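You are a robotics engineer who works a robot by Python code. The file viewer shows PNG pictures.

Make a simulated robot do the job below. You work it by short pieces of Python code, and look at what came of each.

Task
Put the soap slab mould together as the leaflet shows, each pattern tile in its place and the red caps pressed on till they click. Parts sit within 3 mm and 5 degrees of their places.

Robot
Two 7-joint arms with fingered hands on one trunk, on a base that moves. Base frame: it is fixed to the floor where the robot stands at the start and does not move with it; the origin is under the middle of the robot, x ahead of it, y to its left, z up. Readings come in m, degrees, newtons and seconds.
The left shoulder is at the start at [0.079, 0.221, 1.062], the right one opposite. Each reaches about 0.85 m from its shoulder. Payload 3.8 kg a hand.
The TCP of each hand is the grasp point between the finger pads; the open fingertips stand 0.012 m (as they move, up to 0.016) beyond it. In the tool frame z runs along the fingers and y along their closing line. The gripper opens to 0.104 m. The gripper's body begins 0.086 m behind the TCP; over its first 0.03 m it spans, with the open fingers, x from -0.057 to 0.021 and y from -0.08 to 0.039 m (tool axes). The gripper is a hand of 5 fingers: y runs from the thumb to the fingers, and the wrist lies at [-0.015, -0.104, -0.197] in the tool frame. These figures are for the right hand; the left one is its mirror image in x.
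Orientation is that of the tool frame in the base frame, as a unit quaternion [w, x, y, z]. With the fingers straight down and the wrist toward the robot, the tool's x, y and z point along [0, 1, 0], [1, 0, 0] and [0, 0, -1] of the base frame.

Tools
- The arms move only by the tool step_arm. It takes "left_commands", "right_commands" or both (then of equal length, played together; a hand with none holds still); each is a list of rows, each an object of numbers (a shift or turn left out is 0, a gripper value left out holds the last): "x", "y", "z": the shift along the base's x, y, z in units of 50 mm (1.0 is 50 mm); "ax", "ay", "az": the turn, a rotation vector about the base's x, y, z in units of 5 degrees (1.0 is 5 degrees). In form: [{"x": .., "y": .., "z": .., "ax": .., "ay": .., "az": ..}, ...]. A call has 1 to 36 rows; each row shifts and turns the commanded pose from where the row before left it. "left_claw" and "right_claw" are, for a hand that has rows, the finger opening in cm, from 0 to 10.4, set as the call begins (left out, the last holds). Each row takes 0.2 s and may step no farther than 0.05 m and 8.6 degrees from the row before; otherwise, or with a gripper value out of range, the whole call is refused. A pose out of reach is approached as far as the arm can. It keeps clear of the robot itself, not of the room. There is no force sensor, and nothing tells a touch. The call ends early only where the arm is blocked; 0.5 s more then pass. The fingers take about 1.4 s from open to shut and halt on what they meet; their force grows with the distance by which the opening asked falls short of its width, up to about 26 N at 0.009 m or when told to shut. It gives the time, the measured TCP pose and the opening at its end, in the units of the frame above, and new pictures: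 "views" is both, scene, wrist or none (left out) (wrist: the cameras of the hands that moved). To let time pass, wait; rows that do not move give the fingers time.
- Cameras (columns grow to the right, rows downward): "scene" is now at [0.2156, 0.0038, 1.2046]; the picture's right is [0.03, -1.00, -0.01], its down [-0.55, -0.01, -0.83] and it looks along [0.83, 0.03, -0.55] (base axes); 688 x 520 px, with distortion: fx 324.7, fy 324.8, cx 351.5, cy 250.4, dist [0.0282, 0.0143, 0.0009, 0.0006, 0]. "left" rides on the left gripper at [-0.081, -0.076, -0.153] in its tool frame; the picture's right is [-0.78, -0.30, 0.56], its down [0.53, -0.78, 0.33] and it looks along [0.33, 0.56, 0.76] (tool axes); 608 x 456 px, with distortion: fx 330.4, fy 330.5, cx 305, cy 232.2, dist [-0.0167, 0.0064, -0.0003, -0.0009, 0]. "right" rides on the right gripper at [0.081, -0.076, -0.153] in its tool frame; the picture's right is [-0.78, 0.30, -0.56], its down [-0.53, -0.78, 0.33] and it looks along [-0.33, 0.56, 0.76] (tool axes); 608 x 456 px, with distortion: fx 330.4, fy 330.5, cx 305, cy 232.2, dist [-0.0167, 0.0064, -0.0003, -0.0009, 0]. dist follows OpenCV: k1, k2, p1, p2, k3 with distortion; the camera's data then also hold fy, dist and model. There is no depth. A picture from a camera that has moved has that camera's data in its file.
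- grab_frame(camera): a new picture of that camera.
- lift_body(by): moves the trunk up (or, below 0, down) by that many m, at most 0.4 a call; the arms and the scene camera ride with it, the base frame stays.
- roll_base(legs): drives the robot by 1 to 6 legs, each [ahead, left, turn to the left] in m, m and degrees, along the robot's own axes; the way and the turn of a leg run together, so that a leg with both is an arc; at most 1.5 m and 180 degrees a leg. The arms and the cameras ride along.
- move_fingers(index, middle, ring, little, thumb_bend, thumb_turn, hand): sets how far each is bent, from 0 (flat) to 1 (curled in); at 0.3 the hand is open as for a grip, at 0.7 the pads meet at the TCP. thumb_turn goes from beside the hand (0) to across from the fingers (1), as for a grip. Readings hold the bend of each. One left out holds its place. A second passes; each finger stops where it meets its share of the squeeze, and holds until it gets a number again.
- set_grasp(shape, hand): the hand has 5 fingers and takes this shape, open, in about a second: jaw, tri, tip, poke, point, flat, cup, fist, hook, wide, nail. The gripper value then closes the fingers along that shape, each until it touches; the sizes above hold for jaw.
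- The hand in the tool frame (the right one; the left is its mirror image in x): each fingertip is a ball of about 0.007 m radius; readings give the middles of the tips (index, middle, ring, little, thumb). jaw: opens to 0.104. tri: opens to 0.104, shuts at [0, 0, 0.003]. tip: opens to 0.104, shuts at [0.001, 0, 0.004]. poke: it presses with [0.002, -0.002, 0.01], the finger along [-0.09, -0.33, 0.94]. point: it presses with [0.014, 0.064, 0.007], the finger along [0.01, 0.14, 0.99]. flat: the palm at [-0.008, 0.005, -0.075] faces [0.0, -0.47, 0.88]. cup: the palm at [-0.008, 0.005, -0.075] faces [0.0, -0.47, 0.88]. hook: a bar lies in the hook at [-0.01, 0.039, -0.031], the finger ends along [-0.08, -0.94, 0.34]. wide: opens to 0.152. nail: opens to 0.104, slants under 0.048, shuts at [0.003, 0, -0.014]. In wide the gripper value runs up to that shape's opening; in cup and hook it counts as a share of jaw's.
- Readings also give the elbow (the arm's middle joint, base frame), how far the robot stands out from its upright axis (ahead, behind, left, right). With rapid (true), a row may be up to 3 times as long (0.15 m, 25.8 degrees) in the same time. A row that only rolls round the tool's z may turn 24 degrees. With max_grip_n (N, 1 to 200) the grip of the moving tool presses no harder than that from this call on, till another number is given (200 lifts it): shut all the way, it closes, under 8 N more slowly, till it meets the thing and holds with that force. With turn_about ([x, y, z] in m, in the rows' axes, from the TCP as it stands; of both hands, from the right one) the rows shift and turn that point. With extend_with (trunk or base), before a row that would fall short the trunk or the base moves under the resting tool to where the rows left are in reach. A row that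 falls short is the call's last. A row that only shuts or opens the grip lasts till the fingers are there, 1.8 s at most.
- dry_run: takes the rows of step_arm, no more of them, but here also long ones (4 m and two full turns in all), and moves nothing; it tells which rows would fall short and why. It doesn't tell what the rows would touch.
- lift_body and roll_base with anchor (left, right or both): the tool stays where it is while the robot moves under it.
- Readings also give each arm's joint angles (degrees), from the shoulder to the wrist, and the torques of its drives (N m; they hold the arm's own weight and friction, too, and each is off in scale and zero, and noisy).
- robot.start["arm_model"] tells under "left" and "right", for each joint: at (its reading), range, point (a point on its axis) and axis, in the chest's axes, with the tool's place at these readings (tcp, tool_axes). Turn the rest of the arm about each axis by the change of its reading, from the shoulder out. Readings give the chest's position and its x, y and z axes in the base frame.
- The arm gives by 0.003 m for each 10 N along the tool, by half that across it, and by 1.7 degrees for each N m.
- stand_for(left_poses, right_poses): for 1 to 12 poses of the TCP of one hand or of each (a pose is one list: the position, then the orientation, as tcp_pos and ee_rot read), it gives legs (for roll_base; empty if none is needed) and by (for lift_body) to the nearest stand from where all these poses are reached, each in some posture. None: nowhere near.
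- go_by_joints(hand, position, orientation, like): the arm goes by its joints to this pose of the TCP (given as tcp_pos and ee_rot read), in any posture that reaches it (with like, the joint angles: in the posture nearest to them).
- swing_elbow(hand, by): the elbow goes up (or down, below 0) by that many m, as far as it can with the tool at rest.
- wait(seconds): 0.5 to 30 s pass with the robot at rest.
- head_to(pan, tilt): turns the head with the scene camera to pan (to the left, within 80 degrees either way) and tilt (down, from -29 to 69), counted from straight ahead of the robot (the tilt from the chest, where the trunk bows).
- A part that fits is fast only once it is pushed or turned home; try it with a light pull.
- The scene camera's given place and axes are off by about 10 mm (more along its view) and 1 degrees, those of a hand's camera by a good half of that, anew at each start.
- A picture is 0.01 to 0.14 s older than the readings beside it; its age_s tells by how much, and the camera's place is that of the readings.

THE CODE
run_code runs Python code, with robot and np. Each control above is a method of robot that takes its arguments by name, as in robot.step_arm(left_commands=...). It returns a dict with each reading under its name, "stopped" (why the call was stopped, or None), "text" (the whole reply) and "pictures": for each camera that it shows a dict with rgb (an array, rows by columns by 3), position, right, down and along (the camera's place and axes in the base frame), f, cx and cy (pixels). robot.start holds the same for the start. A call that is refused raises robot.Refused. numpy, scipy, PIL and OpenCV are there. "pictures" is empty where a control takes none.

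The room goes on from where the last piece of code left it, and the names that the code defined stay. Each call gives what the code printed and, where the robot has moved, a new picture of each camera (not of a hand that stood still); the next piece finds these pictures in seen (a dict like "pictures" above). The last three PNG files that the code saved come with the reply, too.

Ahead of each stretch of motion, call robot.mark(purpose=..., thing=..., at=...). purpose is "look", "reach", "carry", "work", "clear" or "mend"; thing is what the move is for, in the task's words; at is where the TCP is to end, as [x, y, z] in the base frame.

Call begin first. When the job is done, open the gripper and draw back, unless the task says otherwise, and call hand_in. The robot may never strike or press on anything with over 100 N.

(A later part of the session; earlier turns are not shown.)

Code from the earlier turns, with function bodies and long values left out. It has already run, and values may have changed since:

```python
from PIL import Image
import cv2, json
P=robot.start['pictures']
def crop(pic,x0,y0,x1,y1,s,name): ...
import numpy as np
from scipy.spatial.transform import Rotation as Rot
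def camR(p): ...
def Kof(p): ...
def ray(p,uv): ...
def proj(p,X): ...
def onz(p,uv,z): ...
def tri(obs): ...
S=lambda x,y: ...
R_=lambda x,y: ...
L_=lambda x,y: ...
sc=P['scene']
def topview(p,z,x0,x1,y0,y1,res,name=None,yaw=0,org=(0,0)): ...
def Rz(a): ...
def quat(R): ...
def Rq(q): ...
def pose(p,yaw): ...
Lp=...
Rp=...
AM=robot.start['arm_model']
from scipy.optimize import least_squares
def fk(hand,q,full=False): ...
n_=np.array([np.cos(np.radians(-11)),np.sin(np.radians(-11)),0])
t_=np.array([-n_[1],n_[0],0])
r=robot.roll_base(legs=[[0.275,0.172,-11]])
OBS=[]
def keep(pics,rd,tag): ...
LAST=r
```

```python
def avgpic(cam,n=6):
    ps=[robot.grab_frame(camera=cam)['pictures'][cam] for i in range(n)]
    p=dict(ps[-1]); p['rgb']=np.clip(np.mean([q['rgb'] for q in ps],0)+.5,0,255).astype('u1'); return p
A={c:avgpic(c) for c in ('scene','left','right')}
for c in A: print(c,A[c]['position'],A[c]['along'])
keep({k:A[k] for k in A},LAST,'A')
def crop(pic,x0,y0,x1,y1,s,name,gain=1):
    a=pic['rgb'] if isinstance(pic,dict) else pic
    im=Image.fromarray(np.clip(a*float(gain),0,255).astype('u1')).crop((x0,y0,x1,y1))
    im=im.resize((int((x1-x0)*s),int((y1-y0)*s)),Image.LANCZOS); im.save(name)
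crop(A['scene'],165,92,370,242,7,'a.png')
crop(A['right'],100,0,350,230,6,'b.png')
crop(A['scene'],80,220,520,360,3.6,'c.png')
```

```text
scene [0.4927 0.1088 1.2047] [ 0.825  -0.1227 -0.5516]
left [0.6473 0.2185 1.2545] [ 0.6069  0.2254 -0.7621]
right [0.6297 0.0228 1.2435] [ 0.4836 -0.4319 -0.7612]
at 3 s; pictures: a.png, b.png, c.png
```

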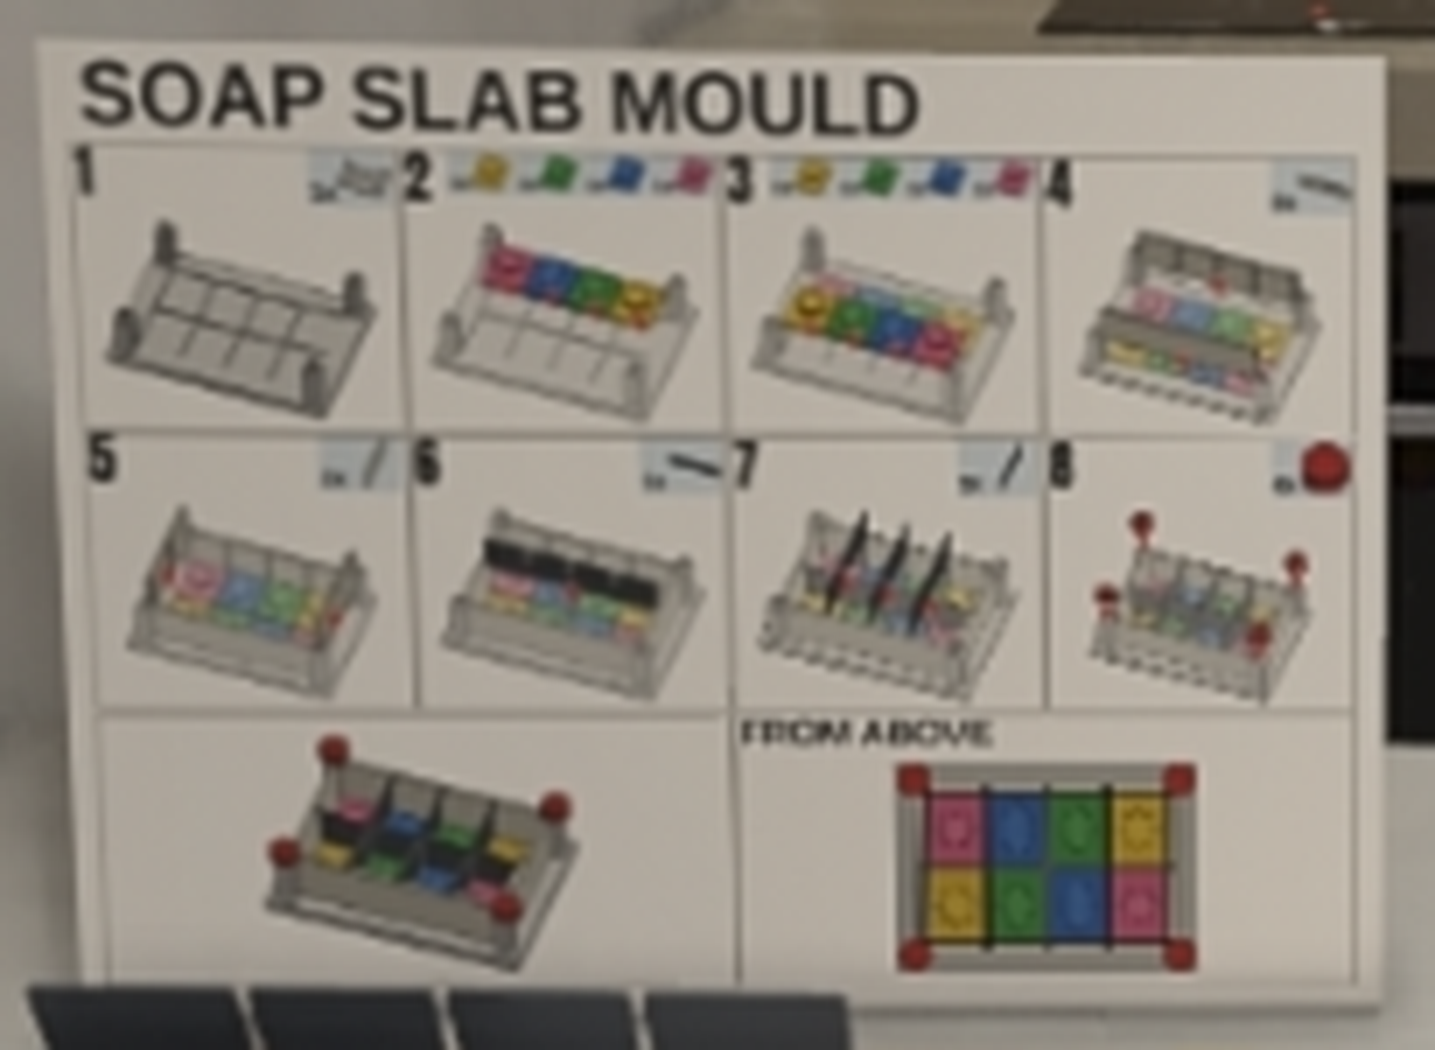

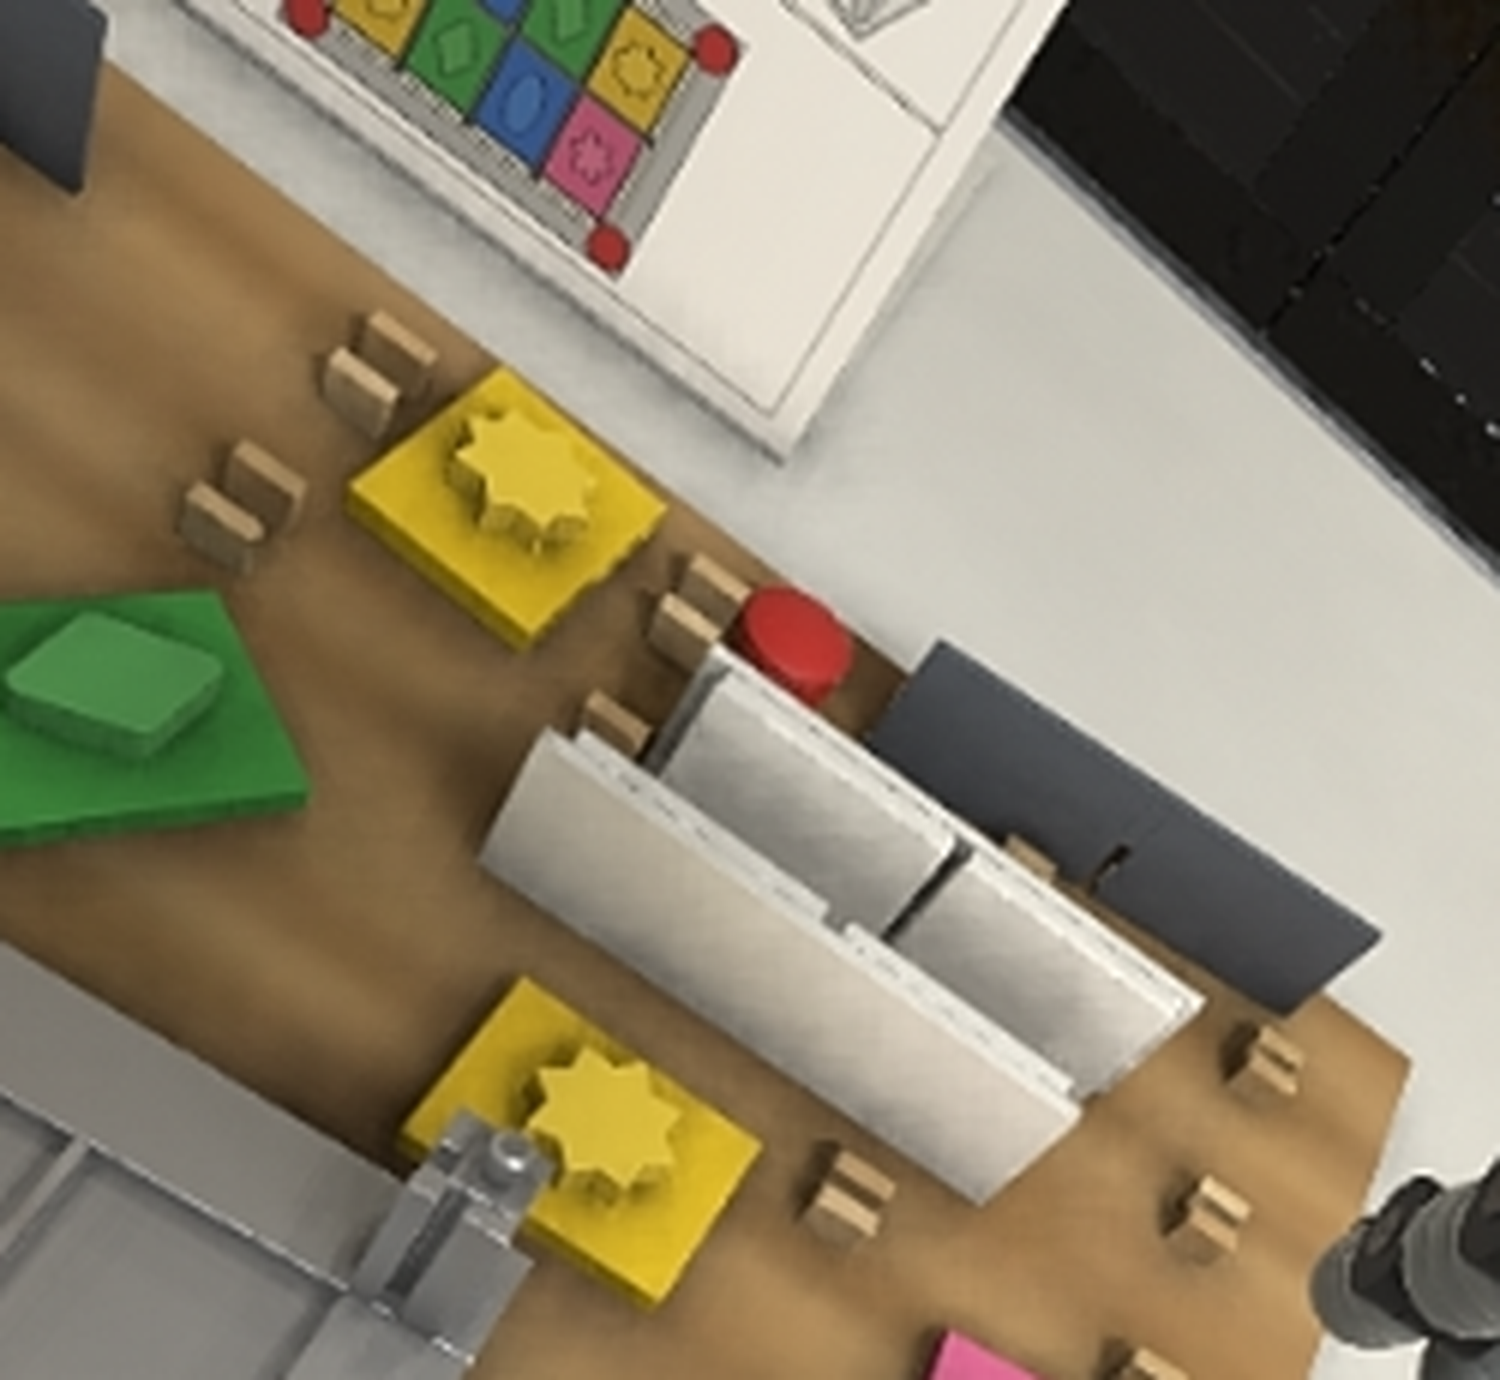

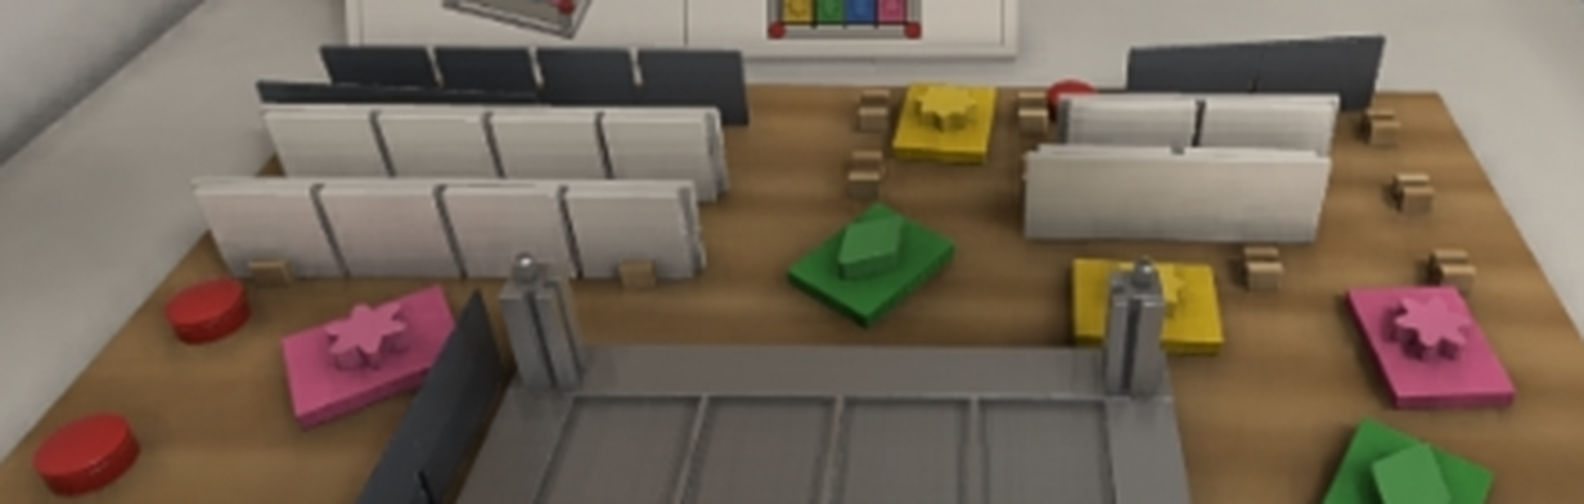

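```python
crop(A['right'],0,0,130,110,10,'a.png')
crop(A['left'],240,90,460,350,5,'b.png',1.5)
crop(A['right'],0,150,260,410,5,'c.png')
```

```text
at 3 s; pictures: a.png, b.png, c.png
```

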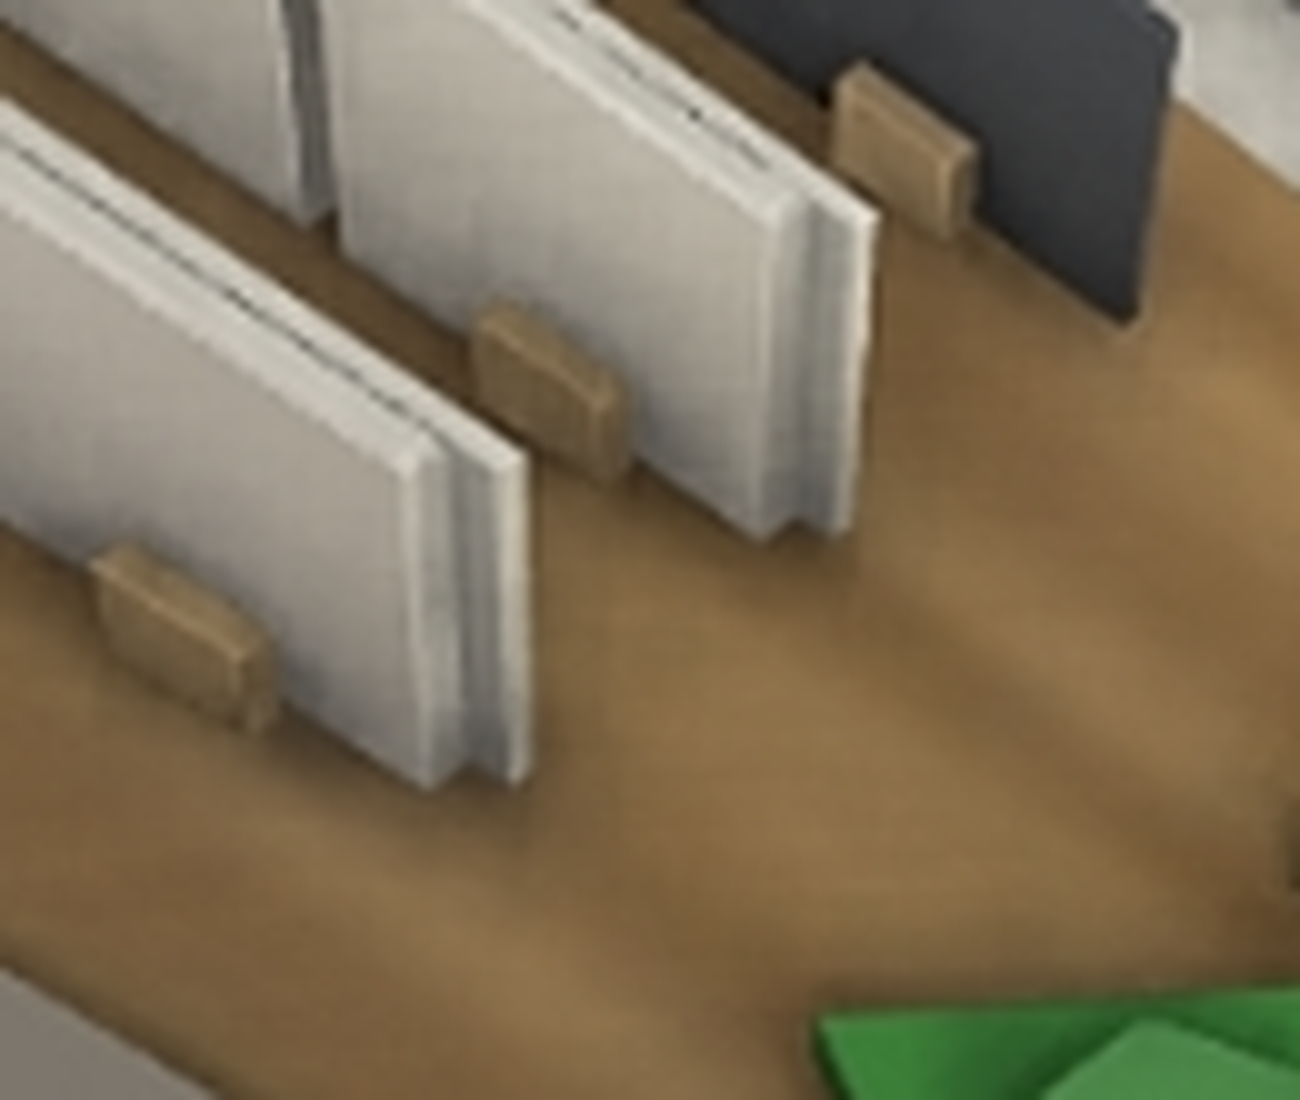

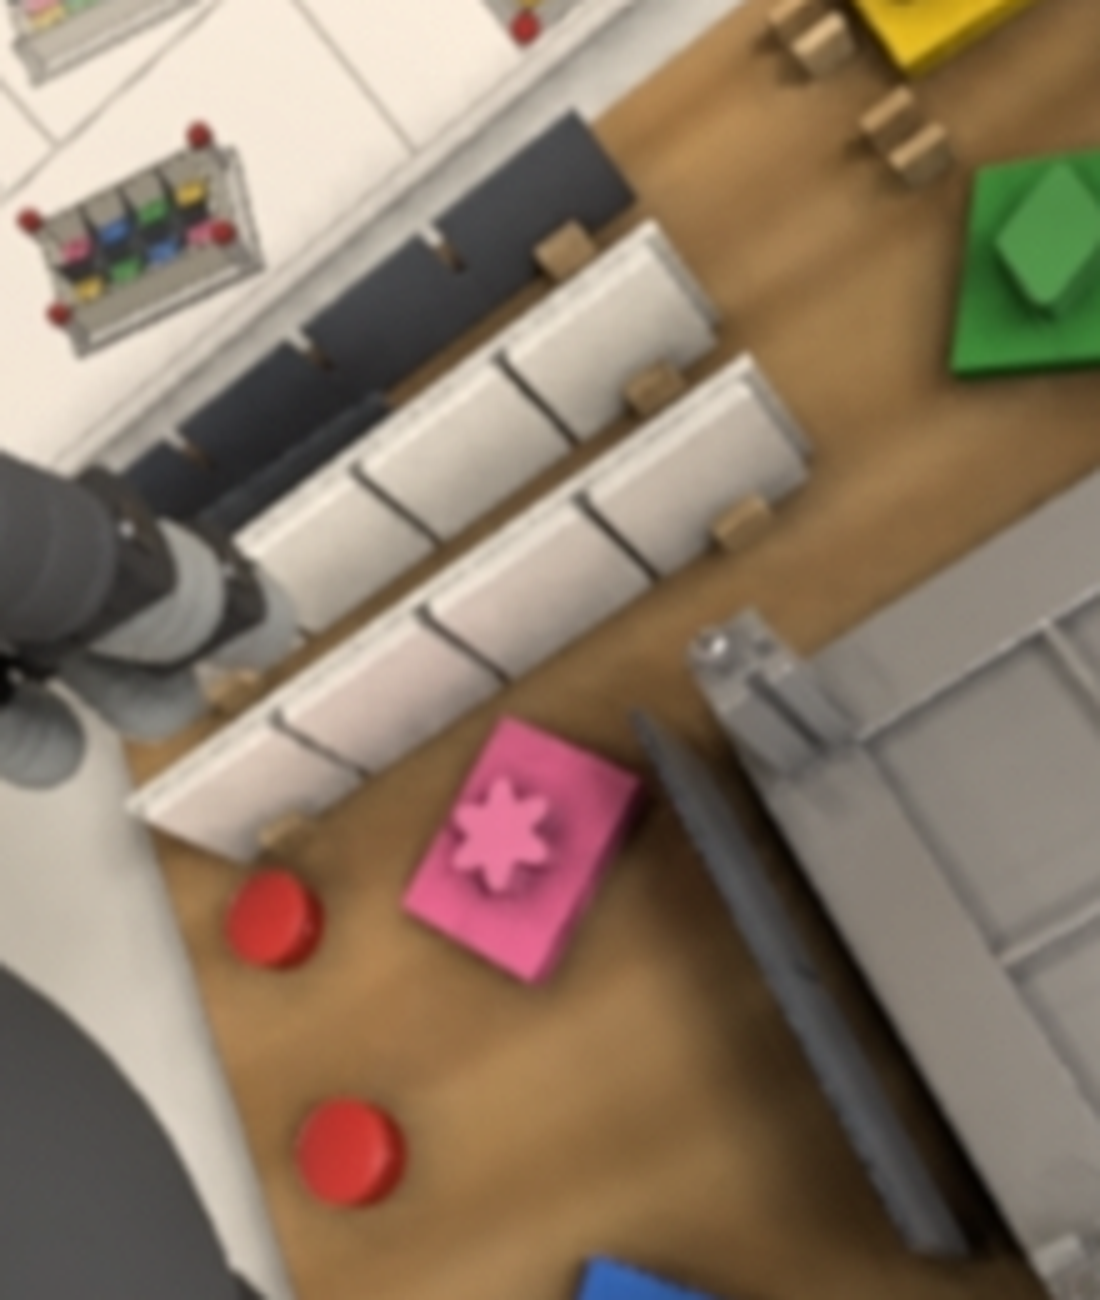

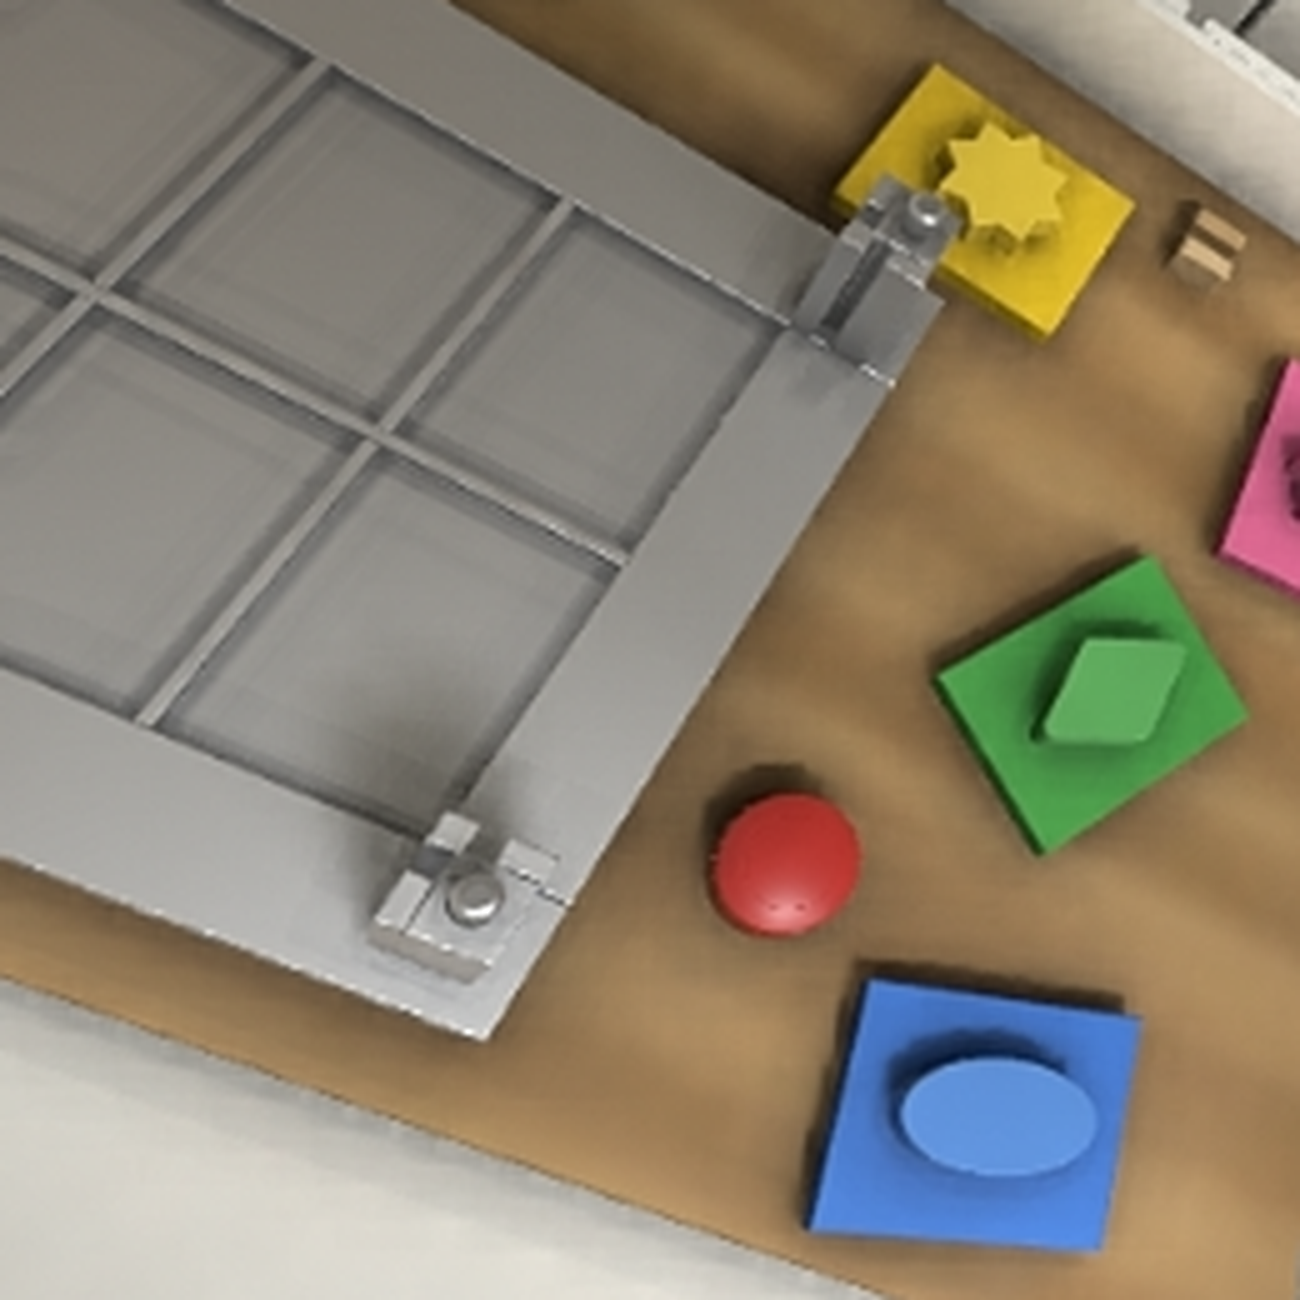

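```python
print({k:LAST[k] for k in ('left_tcp_pos','left_ee_rot','left_joint angles','chest position','robot x, y, heading')})
crop(A['scene'],150,280,450,470,5,'a.png',1.2)
crop(A['left'],368,40,608,390,4,'b.png',1.5)
crop(A['scene'],410,280,640,500,5,'c.png',1.2)
```

```text
{'left_tcp_pos': [0.7378, 0.2853, 1.1035], 'left_ee_rot': [0.001, 0.77, 0.638, 0.001], 'left_joint angles': [99.8, 59.4, -35.5, 125.5, 83.0, -115.1, 54.9], 'chest position': [0.3199, 0.1375, 1.0725], 'robot x, y, heading': [0.2787, 0.1434, -10.7]}
at 3 s; pictures: a.png, b.png, c.png
```

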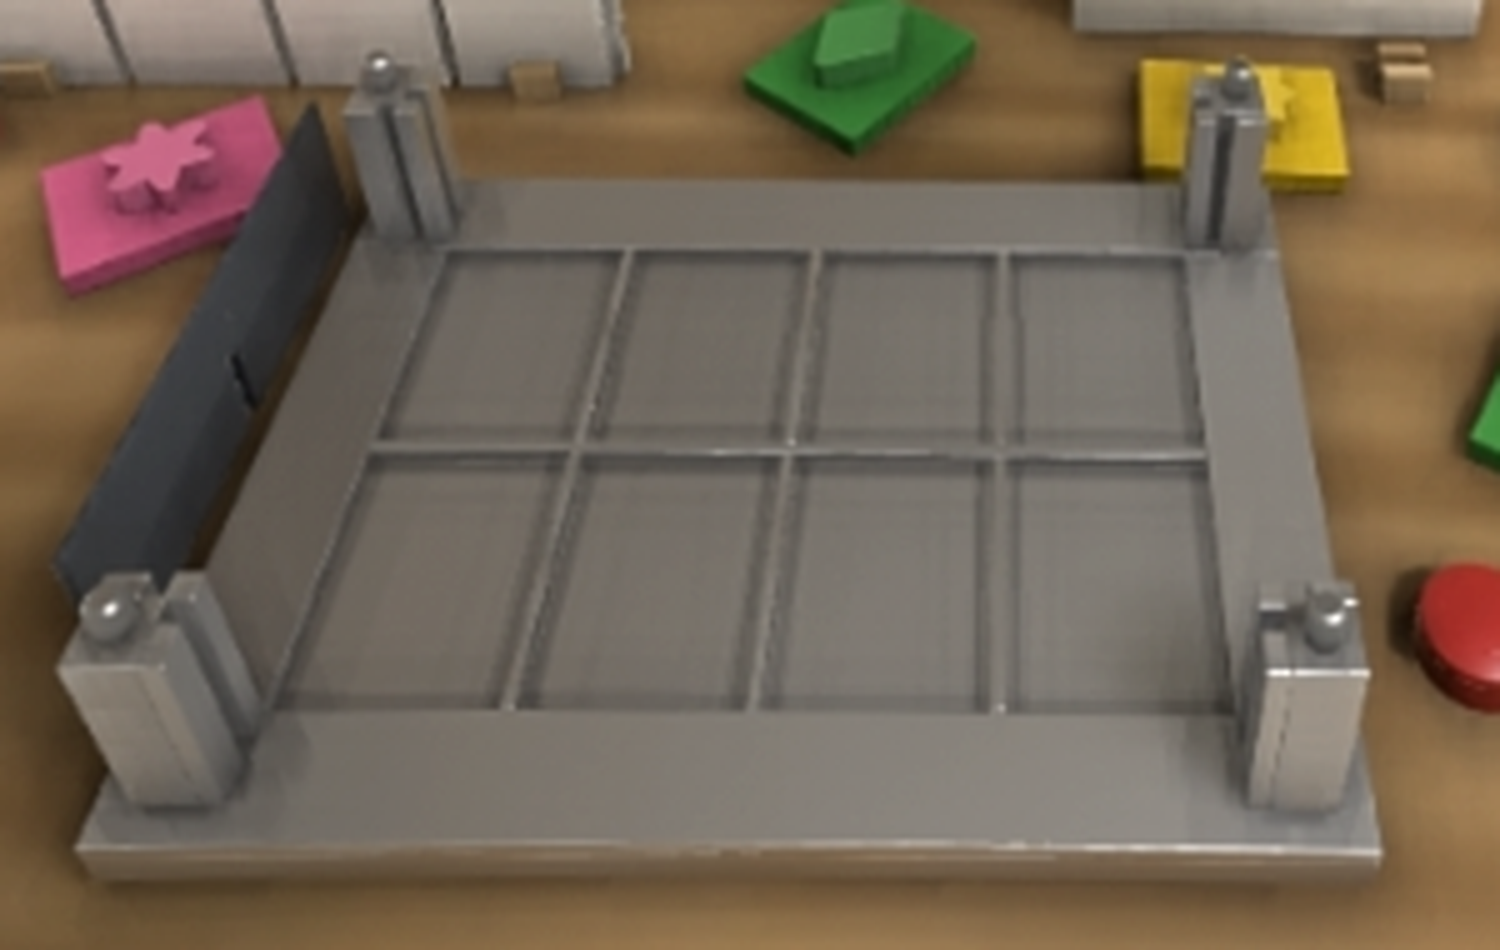

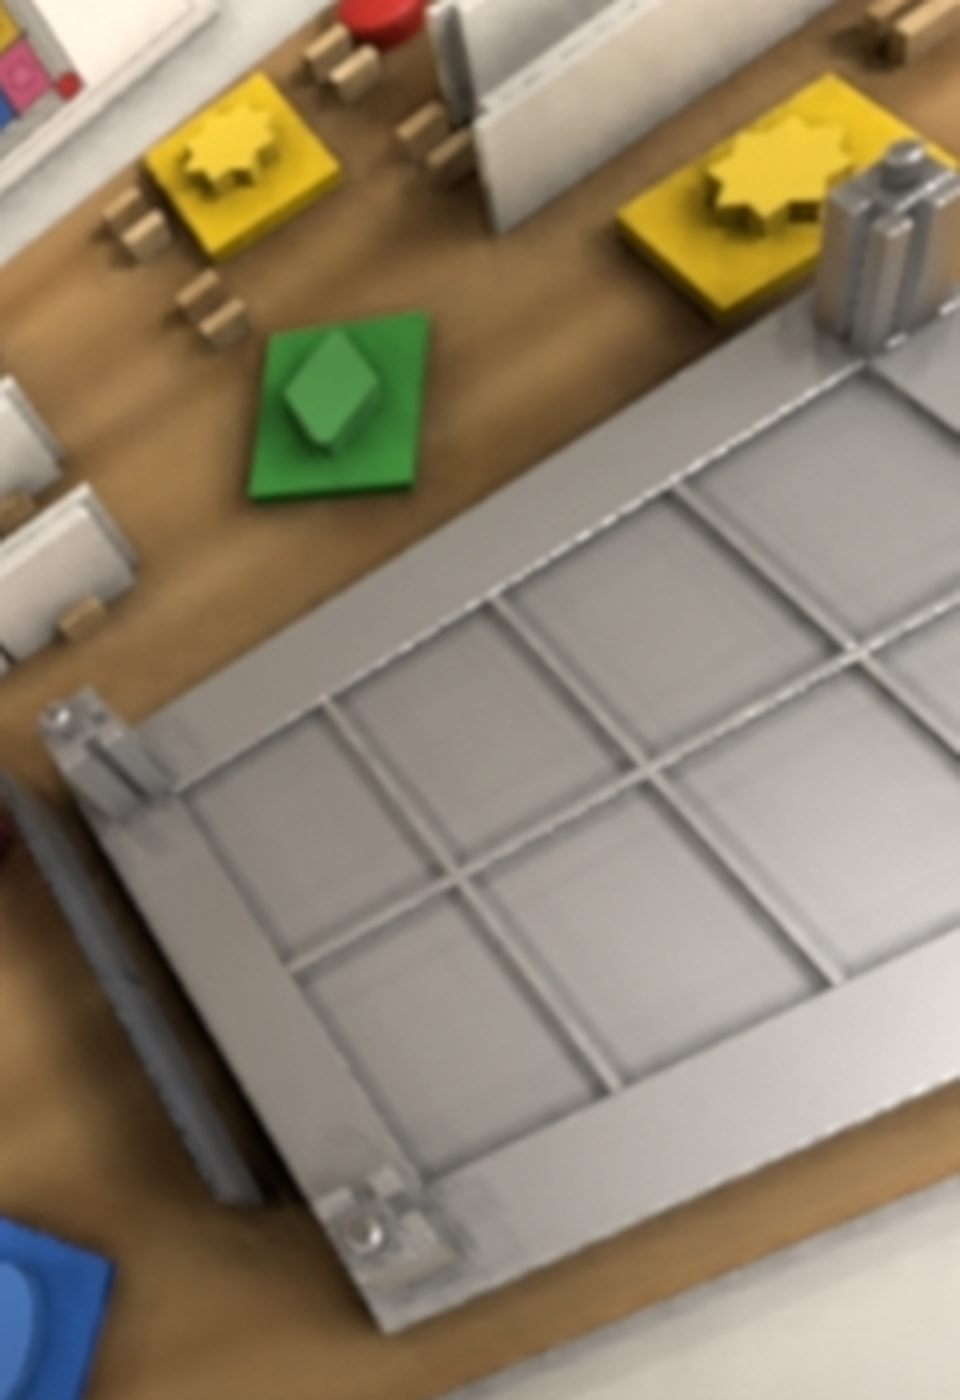

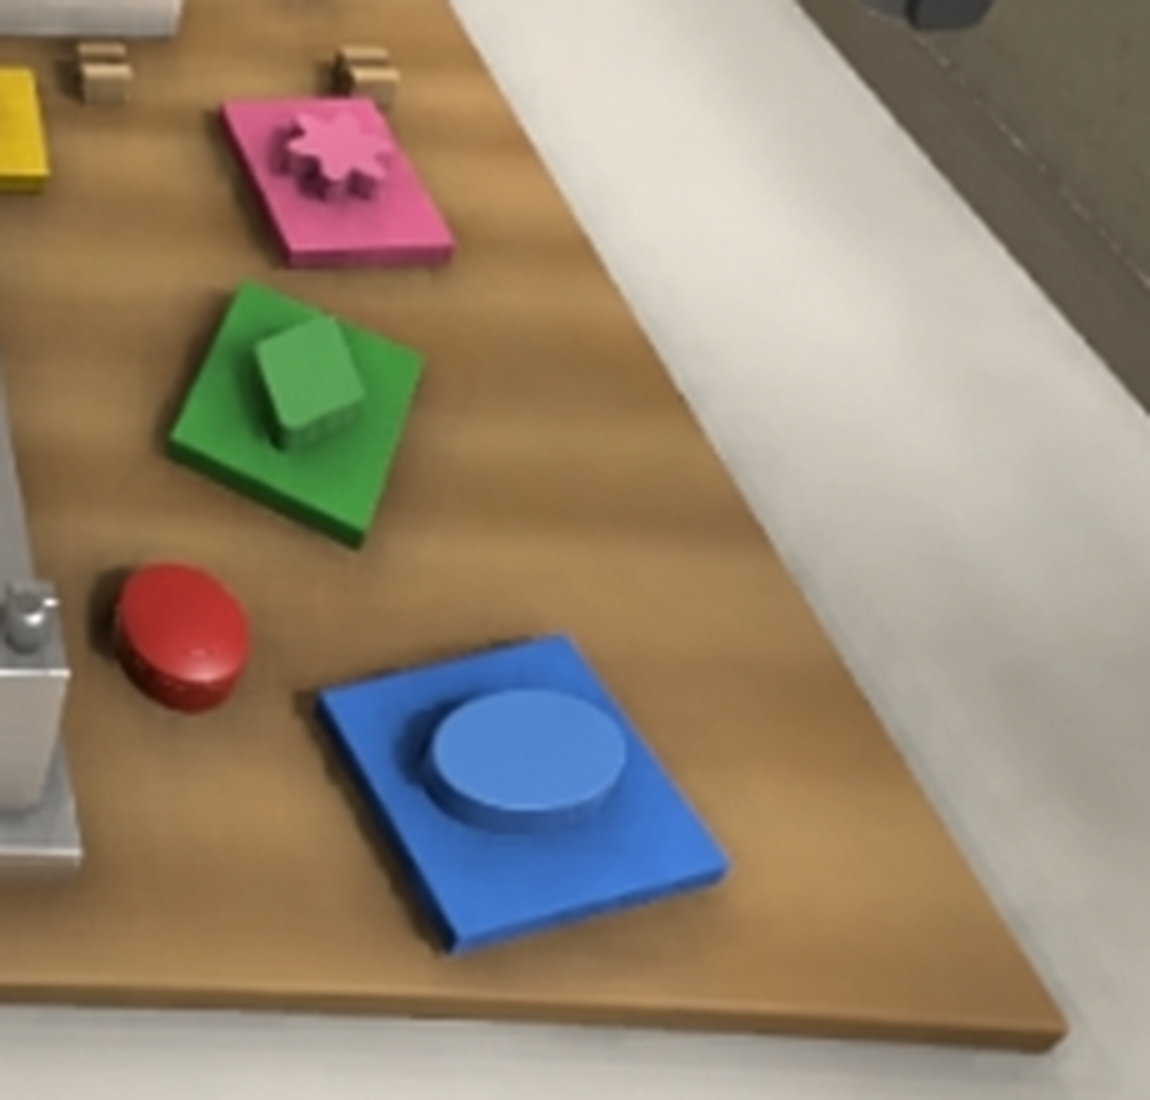

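```python
def cv_(x0,y0,s): return lambda x,y:(x0+x/s-.5,y0+y/s-.5)
MP=[] # (pic, cam, name, uv)
def add(p,cam,c,d):
    for k,v in d.items(): MP.append((p,cam,k,c(*v)))
add(A['scene'],'scene',cv_(150,280,5),{'c1':(577,447),'c0':(790,450),'c-1':(1001,453),'f1':(630,248),'f0':(818,249),'f-1':(1004,250),'n1':(508,709),'n0':(754,711),'n-1':(1000,713),'ml':(371,446),'mr':(1207,456),'NL':(78,847),'NR':(1381,853),'G1a':(746,78),'G1b':(853,136),'G1c':(976,40),'Y2a':(1143,60),'Y2b':(1333,67),'Y2c':(1349,175),'pNR':(1329,618),'pNL':(106,612),'pFL':(380,66),'pFR':(1238,73)})
add(A['scene'],'scene',cv_(410,280,5),{'B2a':(320,693),'B2b':(566,635),'B2c':(729,863),'B2d':(457,938),'G2a':(169,436),'G2b':(245,282),'G2c':(424,356),'G2d':(362,530),'bNR':(1068,1028)})
add(A['scene'],'scene',cv_(80,220,3.6),{'Y1a':(909,84),'Y1b':(996,86),'Y1c':(986,151),'Y1d':(893,148),'bFR':(1439,93)})
add(A['left'],'left',cv_(368,40,4),{'c1':(458,877),'c0':(647,772),'c-1':(857,655),'f1':(326,700),'f0':(492,597),'f-1':(675,485),'n1':(618,1088),'n0':(842,984),'ml':(290,968),'NL':(388,1333),'G1a':(250,492),'G1b':(412,480),'G1c':(428,313),'Y2a':(618,212),'Y2b':(830,73),'Y1a':(145,157),'Y1b':(258,72),'Y1c':(338,162),'Y1d':(218,248),'pNL':(364,1230),'pFL':(58,716),'pFR':(905,158)})
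MP=[m for m in MP if not(m[0] is A['left'] and m[2] in('Y2a','Y2b'))]
add(A['left'],'left',cv_(368,40,4),{'Y2a':(618,212),'Y2b':(830,73)})
add(A['right'],'right',cv_(0,150,5),{'NR':(485,1040),'FR':(943,302),'c-1':(377,435),'c0':(93,293),'f-1':(570,202),'n-1':(143,722),'f0':(322,62),'mr':(625,562),'pNR':(475,900),'pFR':(925,208),'B2a':(868,978),'B2b':(1142,1017),'B2c':(1102,1250),'B2d':(808,1230),'G2a':(937,682),'G2b':(1152,556),'G2c':(1249,716),'G2d':(1043,855),'Y2a':(937,65),'Y2b':(1134,206),'Y2c':(1045,335)})
add(A['right'],'right',cv_(100,0,6),{'Y1a':(503,367),'Y1b':(667,508),'Y1c':(527,630),'Y1d':(350,485),'G1c':(218,592),'bFR':(1411,1060)})
MP=[m for m in MP if not(m[0] is A['right'] and m[2]=='G1c')]
add(P['right'],'right',cv_(0,0,4),{'c-1':(664,270),'c0':(540,150),'f-1':(783,206),'f0':(668,92),'n-1':(528,347),'n0':(385,218),'n1':(235,80),'NR':(672,572),'B2a':(878,647),'B2b':(1027,737),'B2c':(980,833),'B2d':(822,745),'G2a':(936,516),'G2b':(1076,510),'G2c':(1116,616),'G2d':(982,628),'bNR':(1052,985),'bFR':(1437,445),'pNR':(708,392),'pFR':(988,210)})
add(P['left'],'left',cv_(150,0,3.4),{'c-1':(884,318),'c0':(772,385),'c1':(672,445),'f-1':(838,226),'f0':(738,294),'f1':(643,354),'n-1':(934,418),'n0':(812,484),'n1':(702,541),'NR':(1163,357),'pNR':(1080,243),'pFR':(927,12),'pNL':(523,568),'pFL':(472,332),'B2a':(1294,212),'B2b':(1458,82)})
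add(P['scene'],'scene',cv_(110,160,4),{'c1':(663,339),'c0':(762,350),'c-1':(874,362),'NR':(996,503),'NL':(418,432),'pNR':(967,364),'pFR':(1026,195),'pNL':(437,304),'pFL':(590,154),'bNR':(1455,625),'bFR':(1386,166),'B2a':(1145,479),'B2b':(1287,477),'B2c':(1315,550),'B2d':(1163,553)})
def corr(p,d):
    q=dict(p);R=camR(p); q['position']=np.array(p['position'])+R@d[:3]; R=R@Rot.from_rotvec(d[3:6]).as_matrix()
    q['right'],q['down'],q['along']=R.T; return q
free=sorted({m[2] for m in MP if m[2][0] in 'GYBb'})
pics=[A['scene'],A['left'],A['right'],P['scene'],P['left'],P['right']]
def mpt(n,m):
    x,y,z,yaw,a,b,Hx,Hy,ex,ey,px,py,pz=m
    if n[0]=='c': l=(0,int(n[1:])*a,0)
    elif n[0]=='f': l=(ex,int(n[1:])*a,0)
    elif n[0]=='n': l=(-ex,int(n[1:])*a,0)
    elif n[0]=='m': l=(0,ey if n[1]=='l' else -ey,0)
    elif n[0]=='p': l=(px*(1 if n[1]=='F' else -1),py*(1 if n[2]=='L' else -1),pz)
    else: l=(Hx*(1 if n[0]=='F' else -1),Hy*(1 if n[1]=='L' else -1),0)
    return np.array([x,y,z])+Rz(yaw)@l
def unpack(v): return v[:13],dict(zip(('scene','left','right'),v[13:31].reshape(3,6))),v[31:67].reshape(6,6),dict(zip(free,v[67:].reshape(-1,3)))
def res(v):
    m,dc,dp,F=unpack(v); out=[]
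    cp={id(p):corr(p,dc[c]+dp[i]) for i,(p,c) in enumerate(zip(pics,['scene','left','right']*2))}
    for p,c,n,uv in MP:
        out+=list((proj(cp[id(p)],F[n] if n in F else mpt(n,m))[0]-uv)/.4)
    out+=list(dc['scene']/np.array([.007,.007,.012,.012,.012,.012]))
    for c in('left','right'): out+=list(dc[c]/np.array([.004,.004,.006,.007,.007,.007]))
    out+=list((dp/np.array([.0008]*3+[.0015]*3)).ravel())
    for n in free:
        if n[0] in 'GYB': out.append((F[n][2]-F['B2a'][2])/.0002)
    out.append((F['bNR'][2]-F['bFR'][2])/.0002)
    return np.array(out)
v0=np.r_[[.76,.125,.845,-11,.055,.067,.1,.14,.066,.11,.08,.125,.06],np.zeros(54),np.concatenate([onz([m for m in MP if m[2]==n][0][0],[m for m in MP if m[2]==n][0][3],.84) for n in free])]
sol=least_squares(res,v0,loss='soft_l1',x_scale='jac'); m,dc,dp,F=unpack(sol.x)
print(m);print(dc);print(dp)
for n in free: print(n,F[n])
e=res(sol.x)[:2*len(MP)].reshape(-1,2)*.4; print(np.sqrt((e**2).mean()))
for mm,ee in zip(MP,e):
    if np.abs(ee).max()>.9: print(mm[1],mm[2],ee)
cov=np.linalg.inv(sol.jac.T@sol.jac);print(np.sqrt(np.diag(cov))[:31])
for t in('B2','G2','Y1'): print(t,[round(np.linalg.norm(F[t+a]-F[t+b]),4) for a,b in('ab','bc','cd','da')])
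```

```text
[    0.7613     0.1231     0.8478    -9.2719     0.0549 -1043.0286     0.0948     0.1357     0.0672     0.108      0.0796     0.1202     0.0602]
{'scene': array([-0.0007, -0.0062, -0.0058, -0.0099,  0.0095, -0.0117]), 'left': array([-0.0004, -0.0014,  0.0063, -0.0006,  0.0062, -0.0094]), 'right': array([-0.0009,  0.0025, -0.0012, -0.0008, -0.    , -0.002 ])}
[[-0.0001 -0.0002 -0.0002 -0.0001  0.      0.0001]
 [-0.     -0.0008 -0.0003  0.0003  0.0004 -0.0003]
 [-0.0005  0.0002  0.0002 -0.0005  0.0005  0.001 ]
 [ 0.0001  0.0001  0.0002 -0.      0.0001 -0.0002]
 [-0.      0.0007  0.0004 -0.0003 -0.0002  0.0001]
 [ 0.0005 -0.0001 -0.0002  0.0005 -0.0005 -0.0012]]
B2a [ 0.673  -0.0632  0.8422]
B2b [ 0.6785 -0.1273  0.8421]
B2c [ 0.6287 -0.1308  0.8422]
B2d [ 0.623  -0.067   0.8422]
G1a [0.9153 0.1321 0.8421]
G1b [0.8784 0.0979 0.8422]
G1c [0.9216 0.0522 0.8422]
G2a [ 0.7419 -0.0557  0.8422]
G2b [ 0.7905 -0.0987  0.8422]
G2c [ 0.7577 -0.136   0.8422]
G2d [ 0.7094 -0.0927  0.8422]
Y1a [1.0684 0.0582 0.8422]
Y1b [1.0575 0.0093 0.8422]
Y1c [0.9956 0.0253 0.8422]
Y1d [1.0064 0.0735 0.8422]
Y2a [ 0.9022 -0.0035  0.8422]
Y2b [ 0.8892 -0.0662  0.8422]
Y2c [ 0.8388 -0.0546  0.8422]
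bFR [ 1.0285 -0.2537  0.8323]
bNR [ 0.598  -0.1819  0.8323]
0.38444993411618056
left pNL [0.2457 1.2339]
right G2a [-0.3616 -0.9334]
right Y1c [1.0049 0.0716]
right NR [-0.1661 -1.8158]
right B2a [-0.4769 -0.985 ]
right G2b [-1.0207  0.4218]
left n1 [0.8682 1.0271]
scene c-1 [-1.1681  0.1601]
scene NL [-0.0851 -0.9315]
Traceback (most recent call last):
  File "code12", line 52, in <module>
    cov=np.linalg.inv(sol.jac.T@sol.jac);print(np.sqrt(np.diag(cov))[:31])
numpy.linalg.LinAlgError: Singular matrix
at 3 s; pictures: none, as the robot has not moved
```

```python
from PIL import ImageDraw
DC={c:dc[c].copy() for c in dc}
Ac={c:corr(A[c],dc[c]+dp[i]) for i,c in enumerate(('scene','left','right'))}
MO=np.array([m[0],m[1],m[2]]);MY=m[3]
def M2W(l): return MO+np.array(l,float)@Rz(MY).T
def W2M(w): return (np.array(w,float)-MO)@Rz(MY)
def projv(p,W):
    W=np.asarray(W,float); Xc=(W-p['position'])@np.array([p['right'],p['down'],p['along']]).T
    x=Xc[...,0]/Xc[...,2];y=Xc[...,1]/Xc[...,2];r2=x*x+y*y
    k1,k2,p1,p2,_=p['dist'];rad=1+k1*r2+k2*r2*r2
    u=p['f']*(x*rad+2*p1*x*y+p2*(r2+2*x*x))+p['cx']; v=p['fy']*(y*rad+p1*(r2+2*y*y)+2*p2*x*y)+p['cy']
    u=np.where(Xc[...,2]<0.01,-1e4,u)
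    return np.stack([u,v],-1)
def rect(p,O,U,V,ur,vr,res,name=None,gain=1,grid=0.01):
    # plane O+u*U+v*V ; u runs right, v runs down ; ranges (from,to)
    us=np.arange(ur[0],ur[1],res*np.sign(ur[1]-ur[0]));vs=np.arange(vr[0],vr[1],res*np.sign(vr[1]-vr[0]))
    W=np.array(O)+us[None,:,None]*np.array(U)+vs[:,None,None]*np.array(V)
    uv=projv(p,W).astype('f4'); im=cv2.remap(p['rgb'],uv[...,0],uv[...,1],cv2.INTER_LANCZOS4)
    im=Image.fromarray(np.clip(im*float(gain),0,255).astype('u1')); d=ImageDraw.Draw(im)
    if grid:
        gu=np.arange(np.ceil(min(ur)/grid),np.floor(max(ur)/grid)+1)*grid; gv=np.arange(np.ceil(min(vr)/grid),np.floor(max(vr)/grid)+1)*grid
        for a in gu:
            x=abs(a-ur[0])/res; d.text((x+2,2),'%d'%round(a*1000),fill=(0,255,255))
            for b in gv:
                y=abs(b-vr[0])/res; d.line([x-3,y,x+3,y],fill=(0,255,255));d.line([x,y-3,x,y+3],fill=(0,255,255))
        for b in gv: d.text((2,abs(b-vr[0])/res+2),'%d'%round(b*1000),fill=(0,255,255))
    if name: im.save(name)
    return im
def topM(p,z,xr,yr,res,name=None,gain=1,grid=.01):
    R=Rz(MY); return rect(p,M2W([0,0,z]),R[:,1],R[:,0],(max(yr),min(yr)),(max(xr),min(xr)),res,name,gain,grid)
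def hcat(ims,name):
    W=sum(i.width for i in ims);H=max(i.height for i in ims);o=Image.new('RGB',(W,H));x=0
    for i in ims:o.paste(i,(x,0));x+=i.width
    o.save(name);return o
for nm,obs in dict(postNR=[(Ac['scene'],cv_(150,280,5)(1368,671)),(Ac['right'],cv_(0,150,5)(495,968))],postNL=[(Ac['scene'],cv_(150,280,5)(60,663)),(Ac['left'],cv_(368,40,4)(362,1272))]).items(): X,e=tri(obs);print(nm,W2M(X),e)
hcat([topM(Ac['right'],.053,(-.1,-.055),(-.145,-.1),.00008,grid=.005),topM(Ac['scene'],.053,(-.1,-.055),(-.145,-.1),.00008,grid=.005),topM(Ac['scene'],.053,(-.1,-.055),(.145,.1),.00008,grid=.005)],'a.png')
topM(Ac['right'],-.0056,(-.13,.35),(-.35,.1),.0004,'b.png',grid=.02)
topM(Ac['left'],-.0056,(-.13,.35),(-.05,.38),.0004,'c.png',gain=1.4,grid=.02)
```

```text
postNR [-0.0871 -0.1282  0.0534] [array([0.7, 0.3]), array([-0.6, -0.6])]
postNL [-0.0862  0.1264  0.0544] [array([ 1. , -0.6]), array([-0.3,  0.9])]
at 3 s; pictures: a.png, b.png, c.png
```

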